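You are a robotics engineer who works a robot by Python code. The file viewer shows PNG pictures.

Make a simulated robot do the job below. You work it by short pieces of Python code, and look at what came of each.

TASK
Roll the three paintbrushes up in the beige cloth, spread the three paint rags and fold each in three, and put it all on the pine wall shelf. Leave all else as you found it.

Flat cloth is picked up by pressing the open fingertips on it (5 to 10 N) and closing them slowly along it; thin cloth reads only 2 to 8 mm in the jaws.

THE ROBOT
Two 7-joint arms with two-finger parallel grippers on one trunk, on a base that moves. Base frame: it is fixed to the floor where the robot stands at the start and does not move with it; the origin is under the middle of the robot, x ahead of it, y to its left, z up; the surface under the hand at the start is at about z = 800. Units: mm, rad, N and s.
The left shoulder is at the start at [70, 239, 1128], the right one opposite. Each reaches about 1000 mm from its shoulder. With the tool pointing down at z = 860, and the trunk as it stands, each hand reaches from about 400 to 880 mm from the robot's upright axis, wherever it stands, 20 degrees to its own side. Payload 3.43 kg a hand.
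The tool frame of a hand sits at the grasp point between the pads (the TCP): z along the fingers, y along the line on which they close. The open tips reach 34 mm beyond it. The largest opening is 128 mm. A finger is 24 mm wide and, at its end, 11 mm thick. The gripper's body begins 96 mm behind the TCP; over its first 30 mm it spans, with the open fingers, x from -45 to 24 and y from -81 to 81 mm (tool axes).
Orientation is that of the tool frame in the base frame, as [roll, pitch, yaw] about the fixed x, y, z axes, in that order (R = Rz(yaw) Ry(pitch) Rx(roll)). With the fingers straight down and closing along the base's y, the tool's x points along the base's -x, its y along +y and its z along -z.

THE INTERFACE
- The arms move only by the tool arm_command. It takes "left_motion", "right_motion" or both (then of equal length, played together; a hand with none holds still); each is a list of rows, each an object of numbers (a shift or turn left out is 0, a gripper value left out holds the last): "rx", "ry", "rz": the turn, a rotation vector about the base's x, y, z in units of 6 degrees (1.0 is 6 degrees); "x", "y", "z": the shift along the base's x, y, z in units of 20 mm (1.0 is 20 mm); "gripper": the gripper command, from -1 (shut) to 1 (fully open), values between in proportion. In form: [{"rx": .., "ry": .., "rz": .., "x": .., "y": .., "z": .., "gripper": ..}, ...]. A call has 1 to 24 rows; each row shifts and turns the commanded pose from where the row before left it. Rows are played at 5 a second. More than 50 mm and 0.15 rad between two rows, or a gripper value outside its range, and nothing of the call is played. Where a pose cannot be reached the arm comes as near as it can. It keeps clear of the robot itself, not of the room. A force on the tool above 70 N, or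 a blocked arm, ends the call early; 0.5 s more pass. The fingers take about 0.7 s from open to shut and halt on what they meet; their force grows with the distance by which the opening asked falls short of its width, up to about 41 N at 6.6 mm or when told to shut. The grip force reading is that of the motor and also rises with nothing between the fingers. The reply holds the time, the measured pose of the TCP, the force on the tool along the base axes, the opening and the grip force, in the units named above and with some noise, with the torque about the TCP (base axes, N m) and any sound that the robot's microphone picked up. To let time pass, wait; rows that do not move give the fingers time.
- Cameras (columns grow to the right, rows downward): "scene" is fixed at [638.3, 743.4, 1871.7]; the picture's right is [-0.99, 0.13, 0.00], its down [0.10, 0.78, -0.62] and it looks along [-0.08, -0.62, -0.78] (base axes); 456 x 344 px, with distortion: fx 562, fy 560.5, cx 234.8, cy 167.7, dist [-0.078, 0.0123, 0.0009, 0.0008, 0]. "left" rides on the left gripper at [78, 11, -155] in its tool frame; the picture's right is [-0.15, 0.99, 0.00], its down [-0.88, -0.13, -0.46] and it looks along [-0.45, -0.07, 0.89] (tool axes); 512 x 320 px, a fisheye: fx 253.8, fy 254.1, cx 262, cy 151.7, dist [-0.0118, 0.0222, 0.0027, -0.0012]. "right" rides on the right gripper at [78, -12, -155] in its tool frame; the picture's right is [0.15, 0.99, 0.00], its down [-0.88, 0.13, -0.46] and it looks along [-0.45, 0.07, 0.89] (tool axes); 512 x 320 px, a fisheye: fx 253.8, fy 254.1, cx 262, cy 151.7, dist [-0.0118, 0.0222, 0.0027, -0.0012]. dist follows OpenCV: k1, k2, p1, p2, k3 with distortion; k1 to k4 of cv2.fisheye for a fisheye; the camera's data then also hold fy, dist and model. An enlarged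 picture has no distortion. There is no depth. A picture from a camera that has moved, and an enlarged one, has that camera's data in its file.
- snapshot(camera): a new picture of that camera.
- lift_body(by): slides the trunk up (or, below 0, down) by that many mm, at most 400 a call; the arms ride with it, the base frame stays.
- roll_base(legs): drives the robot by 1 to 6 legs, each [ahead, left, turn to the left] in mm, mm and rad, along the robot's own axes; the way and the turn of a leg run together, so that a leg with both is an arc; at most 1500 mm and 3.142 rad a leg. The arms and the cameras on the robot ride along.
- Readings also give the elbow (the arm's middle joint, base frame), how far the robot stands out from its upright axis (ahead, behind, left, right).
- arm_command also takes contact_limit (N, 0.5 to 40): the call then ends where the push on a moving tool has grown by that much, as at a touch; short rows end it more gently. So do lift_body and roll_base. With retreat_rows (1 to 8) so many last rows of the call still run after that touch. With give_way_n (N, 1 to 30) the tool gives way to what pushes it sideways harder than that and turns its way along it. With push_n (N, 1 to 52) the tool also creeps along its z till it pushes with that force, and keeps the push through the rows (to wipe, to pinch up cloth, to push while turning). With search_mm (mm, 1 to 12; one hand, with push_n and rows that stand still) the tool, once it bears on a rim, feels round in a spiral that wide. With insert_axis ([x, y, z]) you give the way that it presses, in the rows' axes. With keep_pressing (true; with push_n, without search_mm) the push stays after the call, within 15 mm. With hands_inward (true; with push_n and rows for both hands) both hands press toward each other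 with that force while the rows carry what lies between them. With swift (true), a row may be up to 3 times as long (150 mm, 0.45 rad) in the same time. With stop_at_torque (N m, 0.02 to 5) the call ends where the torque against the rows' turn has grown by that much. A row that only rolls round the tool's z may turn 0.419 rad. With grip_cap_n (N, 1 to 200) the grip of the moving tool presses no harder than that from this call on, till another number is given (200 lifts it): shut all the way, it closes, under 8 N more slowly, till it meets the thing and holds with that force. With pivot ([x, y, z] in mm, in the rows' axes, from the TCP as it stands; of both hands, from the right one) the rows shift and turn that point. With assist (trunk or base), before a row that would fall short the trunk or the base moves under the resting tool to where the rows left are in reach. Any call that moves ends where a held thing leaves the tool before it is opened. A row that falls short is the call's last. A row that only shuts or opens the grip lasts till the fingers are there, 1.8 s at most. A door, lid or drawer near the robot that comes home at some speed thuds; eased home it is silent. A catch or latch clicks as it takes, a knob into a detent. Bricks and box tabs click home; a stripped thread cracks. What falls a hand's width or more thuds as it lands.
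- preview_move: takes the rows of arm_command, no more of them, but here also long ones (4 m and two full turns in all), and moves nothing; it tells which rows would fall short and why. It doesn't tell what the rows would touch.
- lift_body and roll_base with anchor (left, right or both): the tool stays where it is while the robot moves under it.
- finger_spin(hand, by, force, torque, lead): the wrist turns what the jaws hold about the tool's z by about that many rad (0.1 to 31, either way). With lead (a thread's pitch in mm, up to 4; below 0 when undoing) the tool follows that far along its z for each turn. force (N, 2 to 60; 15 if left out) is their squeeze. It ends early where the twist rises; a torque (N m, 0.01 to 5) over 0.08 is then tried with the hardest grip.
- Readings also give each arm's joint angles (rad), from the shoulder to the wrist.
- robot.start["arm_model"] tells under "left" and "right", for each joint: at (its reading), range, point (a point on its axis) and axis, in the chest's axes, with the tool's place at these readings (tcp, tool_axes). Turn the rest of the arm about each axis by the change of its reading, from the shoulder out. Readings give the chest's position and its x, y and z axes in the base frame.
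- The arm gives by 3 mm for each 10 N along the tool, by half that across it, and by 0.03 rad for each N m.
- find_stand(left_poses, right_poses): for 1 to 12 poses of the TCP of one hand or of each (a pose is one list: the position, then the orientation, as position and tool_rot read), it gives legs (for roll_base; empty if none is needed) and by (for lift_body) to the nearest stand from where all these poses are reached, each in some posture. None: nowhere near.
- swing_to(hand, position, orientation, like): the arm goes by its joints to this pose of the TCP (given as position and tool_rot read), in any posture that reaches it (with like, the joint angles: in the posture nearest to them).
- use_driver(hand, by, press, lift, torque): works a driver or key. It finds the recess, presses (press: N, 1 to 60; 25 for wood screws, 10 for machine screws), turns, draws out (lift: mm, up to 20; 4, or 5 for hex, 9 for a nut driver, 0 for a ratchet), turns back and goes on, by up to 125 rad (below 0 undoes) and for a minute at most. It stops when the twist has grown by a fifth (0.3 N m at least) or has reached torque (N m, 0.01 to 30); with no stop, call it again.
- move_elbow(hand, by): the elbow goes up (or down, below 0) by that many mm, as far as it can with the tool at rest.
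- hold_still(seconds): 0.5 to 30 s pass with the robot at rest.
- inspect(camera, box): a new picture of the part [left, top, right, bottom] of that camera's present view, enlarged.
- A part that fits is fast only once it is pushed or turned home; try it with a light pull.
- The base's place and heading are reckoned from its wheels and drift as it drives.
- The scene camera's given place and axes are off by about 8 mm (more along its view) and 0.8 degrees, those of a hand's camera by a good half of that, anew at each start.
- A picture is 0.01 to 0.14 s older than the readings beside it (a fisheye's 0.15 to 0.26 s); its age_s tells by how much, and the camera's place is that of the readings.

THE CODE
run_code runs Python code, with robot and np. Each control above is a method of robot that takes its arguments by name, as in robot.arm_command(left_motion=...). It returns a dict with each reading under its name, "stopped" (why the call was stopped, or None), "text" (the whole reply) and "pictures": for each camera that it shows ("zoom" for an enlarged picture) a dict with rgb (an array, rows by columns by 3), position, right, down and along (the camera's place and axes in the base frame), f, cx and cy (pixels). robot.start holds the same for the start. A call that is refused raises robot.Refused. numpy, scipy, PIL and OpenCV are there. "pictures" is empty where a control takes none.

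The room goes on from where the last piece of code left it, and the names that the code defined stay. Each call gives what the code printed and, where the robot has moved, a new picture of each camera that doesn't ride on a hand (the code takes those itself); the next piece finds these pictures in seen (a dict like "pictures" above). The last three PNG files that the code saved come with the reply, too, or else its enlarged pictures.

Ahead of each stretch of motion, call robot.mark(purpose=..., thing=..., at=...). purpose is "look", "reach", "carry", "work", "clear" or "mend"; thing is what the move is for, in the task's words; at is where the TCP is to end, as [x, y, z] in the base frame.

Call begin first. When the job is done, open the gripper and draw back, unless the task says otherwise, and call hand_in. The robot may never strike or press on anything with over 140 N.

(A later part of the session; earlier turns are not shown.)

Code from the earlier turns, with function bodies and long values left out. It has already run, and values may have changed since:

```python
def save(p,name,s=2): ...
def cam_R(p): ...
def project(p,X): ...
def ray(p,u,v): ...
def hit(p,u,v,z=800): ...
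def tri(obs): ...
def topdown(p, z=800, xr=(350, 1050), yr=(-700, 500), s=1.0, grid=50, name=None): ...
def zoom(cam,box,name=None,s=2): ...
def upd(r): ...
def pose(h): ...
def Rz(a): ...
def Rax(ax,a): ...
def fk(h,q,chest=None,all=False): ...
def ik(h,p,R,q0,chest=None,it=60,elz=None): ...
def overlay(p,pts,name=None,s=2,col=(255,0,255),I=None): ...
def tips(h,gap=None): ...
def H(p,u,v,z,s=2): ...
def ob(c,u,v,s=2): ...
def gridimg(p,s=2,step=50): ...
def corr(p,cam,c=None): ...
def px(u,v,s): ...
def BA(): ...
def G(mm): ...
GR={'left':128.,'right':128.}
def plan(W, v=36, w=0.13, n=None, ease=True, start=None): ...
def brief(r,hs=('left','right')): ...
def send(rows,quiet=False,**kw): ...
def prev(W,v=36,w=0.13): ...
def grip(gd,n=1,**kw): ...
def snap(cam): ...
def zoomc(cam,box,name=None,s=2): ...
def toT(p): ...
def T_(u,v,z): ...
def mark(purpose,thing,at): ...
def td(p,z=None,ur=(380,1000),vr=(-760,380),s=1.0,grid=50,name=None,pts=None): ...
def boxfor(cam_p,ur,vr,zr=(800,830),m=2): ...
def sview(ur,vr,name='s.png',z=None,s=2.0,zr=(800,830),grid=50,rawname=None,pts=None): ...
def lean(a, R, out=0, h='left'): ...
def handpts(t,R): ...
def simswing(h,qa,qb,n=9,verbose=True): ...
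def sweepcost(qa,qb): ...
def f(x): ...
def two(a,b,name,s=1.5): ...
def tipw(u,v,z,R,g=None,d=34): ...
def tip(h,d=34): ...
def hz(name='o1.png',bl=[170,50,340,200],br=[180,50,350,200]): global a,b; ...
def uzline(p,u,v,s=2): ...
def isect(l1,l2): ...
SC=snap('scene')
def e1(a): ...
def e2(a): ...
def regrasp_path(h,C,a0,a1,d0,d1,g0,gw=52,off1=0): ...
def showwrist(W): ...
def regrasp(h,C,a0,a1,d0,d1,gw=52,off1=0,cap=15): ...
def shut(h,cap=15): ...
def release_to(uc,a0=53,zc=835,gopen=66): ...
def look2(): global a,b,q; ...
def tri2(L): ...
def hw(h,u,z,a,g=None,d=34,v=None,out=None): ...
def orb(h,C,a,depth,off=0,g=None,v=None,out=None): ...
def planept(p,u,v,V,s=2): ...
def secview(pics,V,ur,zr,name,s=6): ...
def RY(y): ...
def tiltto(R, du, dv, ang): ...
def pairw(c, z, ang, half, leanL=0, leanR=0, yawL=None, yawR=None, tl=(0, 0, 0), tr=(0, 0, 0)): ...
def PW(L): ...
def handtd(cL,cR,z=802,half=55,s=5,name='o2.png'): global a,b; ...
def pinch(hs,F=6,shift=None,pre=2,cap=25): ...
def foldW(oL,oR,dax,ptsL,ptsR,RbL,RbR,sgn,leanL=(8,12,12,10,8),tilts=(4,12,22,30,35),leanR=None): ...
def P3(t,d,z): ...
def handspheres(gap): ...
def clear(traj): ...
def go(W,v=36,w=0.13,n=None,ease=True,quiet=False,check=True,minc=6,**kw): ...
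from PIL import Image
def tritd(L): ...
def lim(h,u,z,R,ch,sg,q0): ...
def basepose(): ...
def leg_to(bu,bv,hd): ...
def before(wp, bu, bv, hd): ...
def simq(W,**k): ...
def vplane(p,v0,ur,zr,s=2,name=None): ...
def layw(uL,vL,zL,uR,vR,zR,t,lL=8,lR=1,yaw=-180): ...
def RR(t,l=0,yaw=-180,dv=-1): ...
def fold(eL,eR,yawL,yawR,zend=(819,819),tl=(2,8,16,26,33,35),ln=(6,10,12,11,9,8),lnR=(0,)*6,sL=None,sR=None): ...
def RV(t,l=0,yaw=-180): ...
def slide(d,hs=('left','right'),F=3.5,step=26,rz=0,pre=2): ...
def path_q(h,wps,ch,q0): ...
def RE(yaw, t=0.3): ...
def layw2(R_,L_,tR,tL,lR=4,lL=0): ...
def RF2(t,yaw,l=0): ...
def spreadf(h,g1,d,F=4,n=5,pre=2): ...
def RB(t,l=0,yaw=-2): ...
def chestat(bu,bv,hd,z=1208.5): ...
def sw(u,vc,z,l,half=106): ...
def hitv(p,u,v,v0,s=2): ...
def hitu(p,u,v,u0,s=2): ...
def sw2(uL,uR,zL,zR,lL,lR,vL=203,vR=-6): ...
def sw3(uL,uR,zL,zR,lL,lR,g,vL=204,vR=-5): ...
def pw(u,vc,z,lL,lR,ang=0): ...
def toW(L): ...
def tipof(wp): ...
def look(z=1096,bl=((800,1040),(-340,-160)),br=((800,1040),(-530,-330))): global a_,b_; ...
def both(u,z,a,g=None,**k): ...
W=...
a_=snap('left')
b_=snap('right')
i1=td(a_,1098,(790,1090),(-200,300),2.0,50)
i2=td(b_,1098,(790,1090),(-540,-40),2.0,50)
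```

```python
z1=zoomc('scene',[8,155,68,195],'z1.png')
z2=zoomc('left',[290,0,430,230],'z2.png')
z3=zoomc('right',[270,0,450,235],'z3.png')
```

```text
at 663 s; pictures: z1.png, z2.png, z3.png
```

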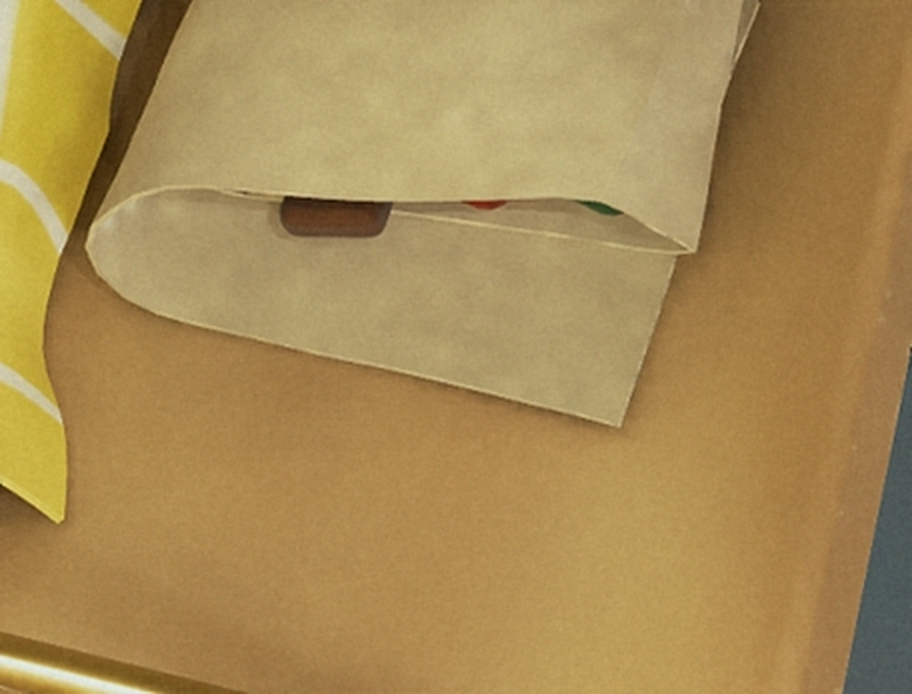

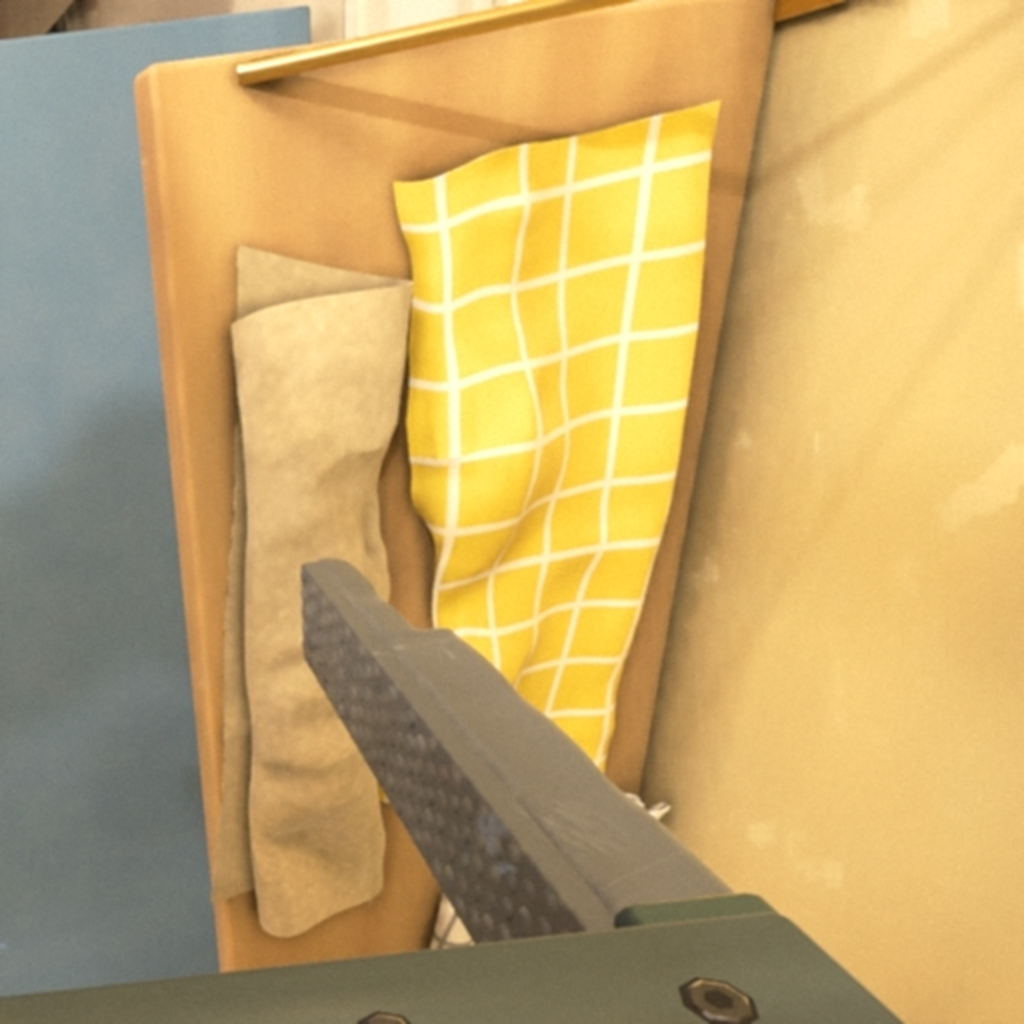

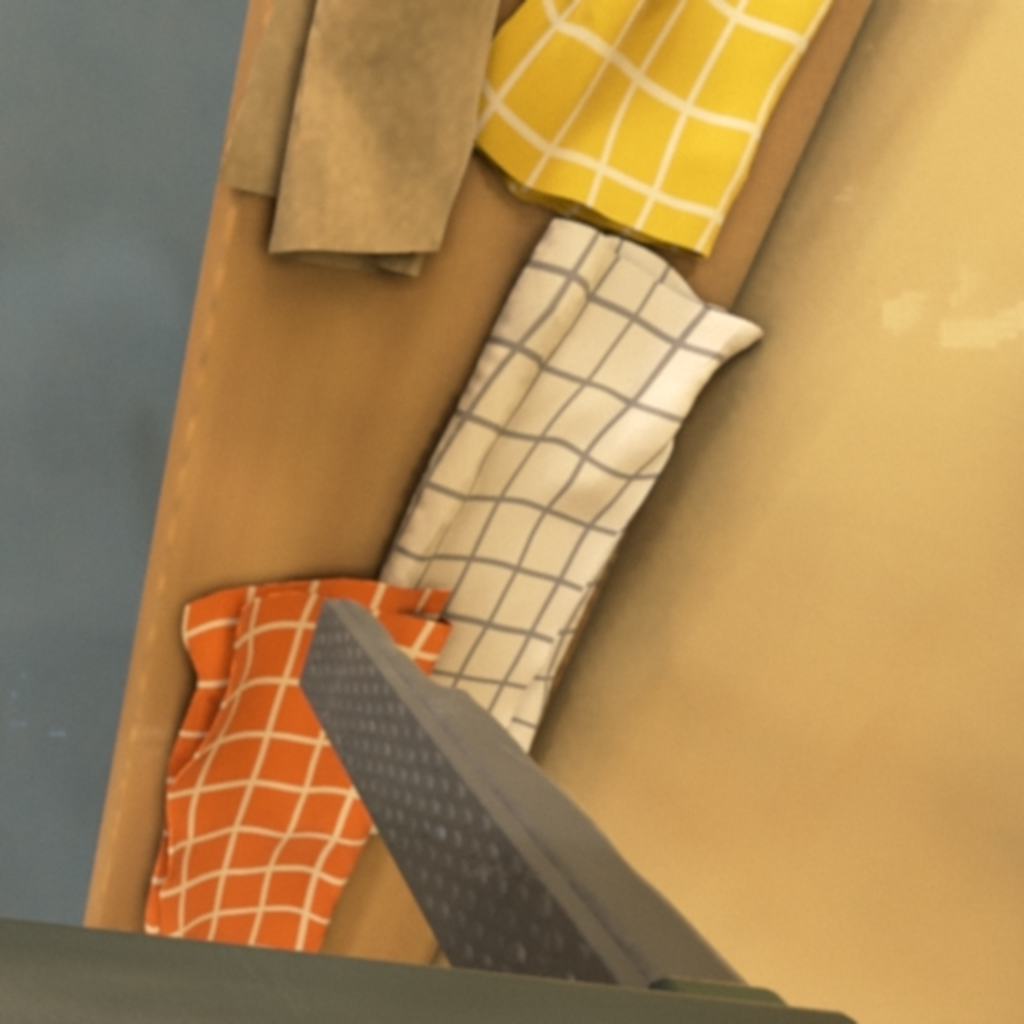

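Request:
hand_in()

```text
Handed in.
```

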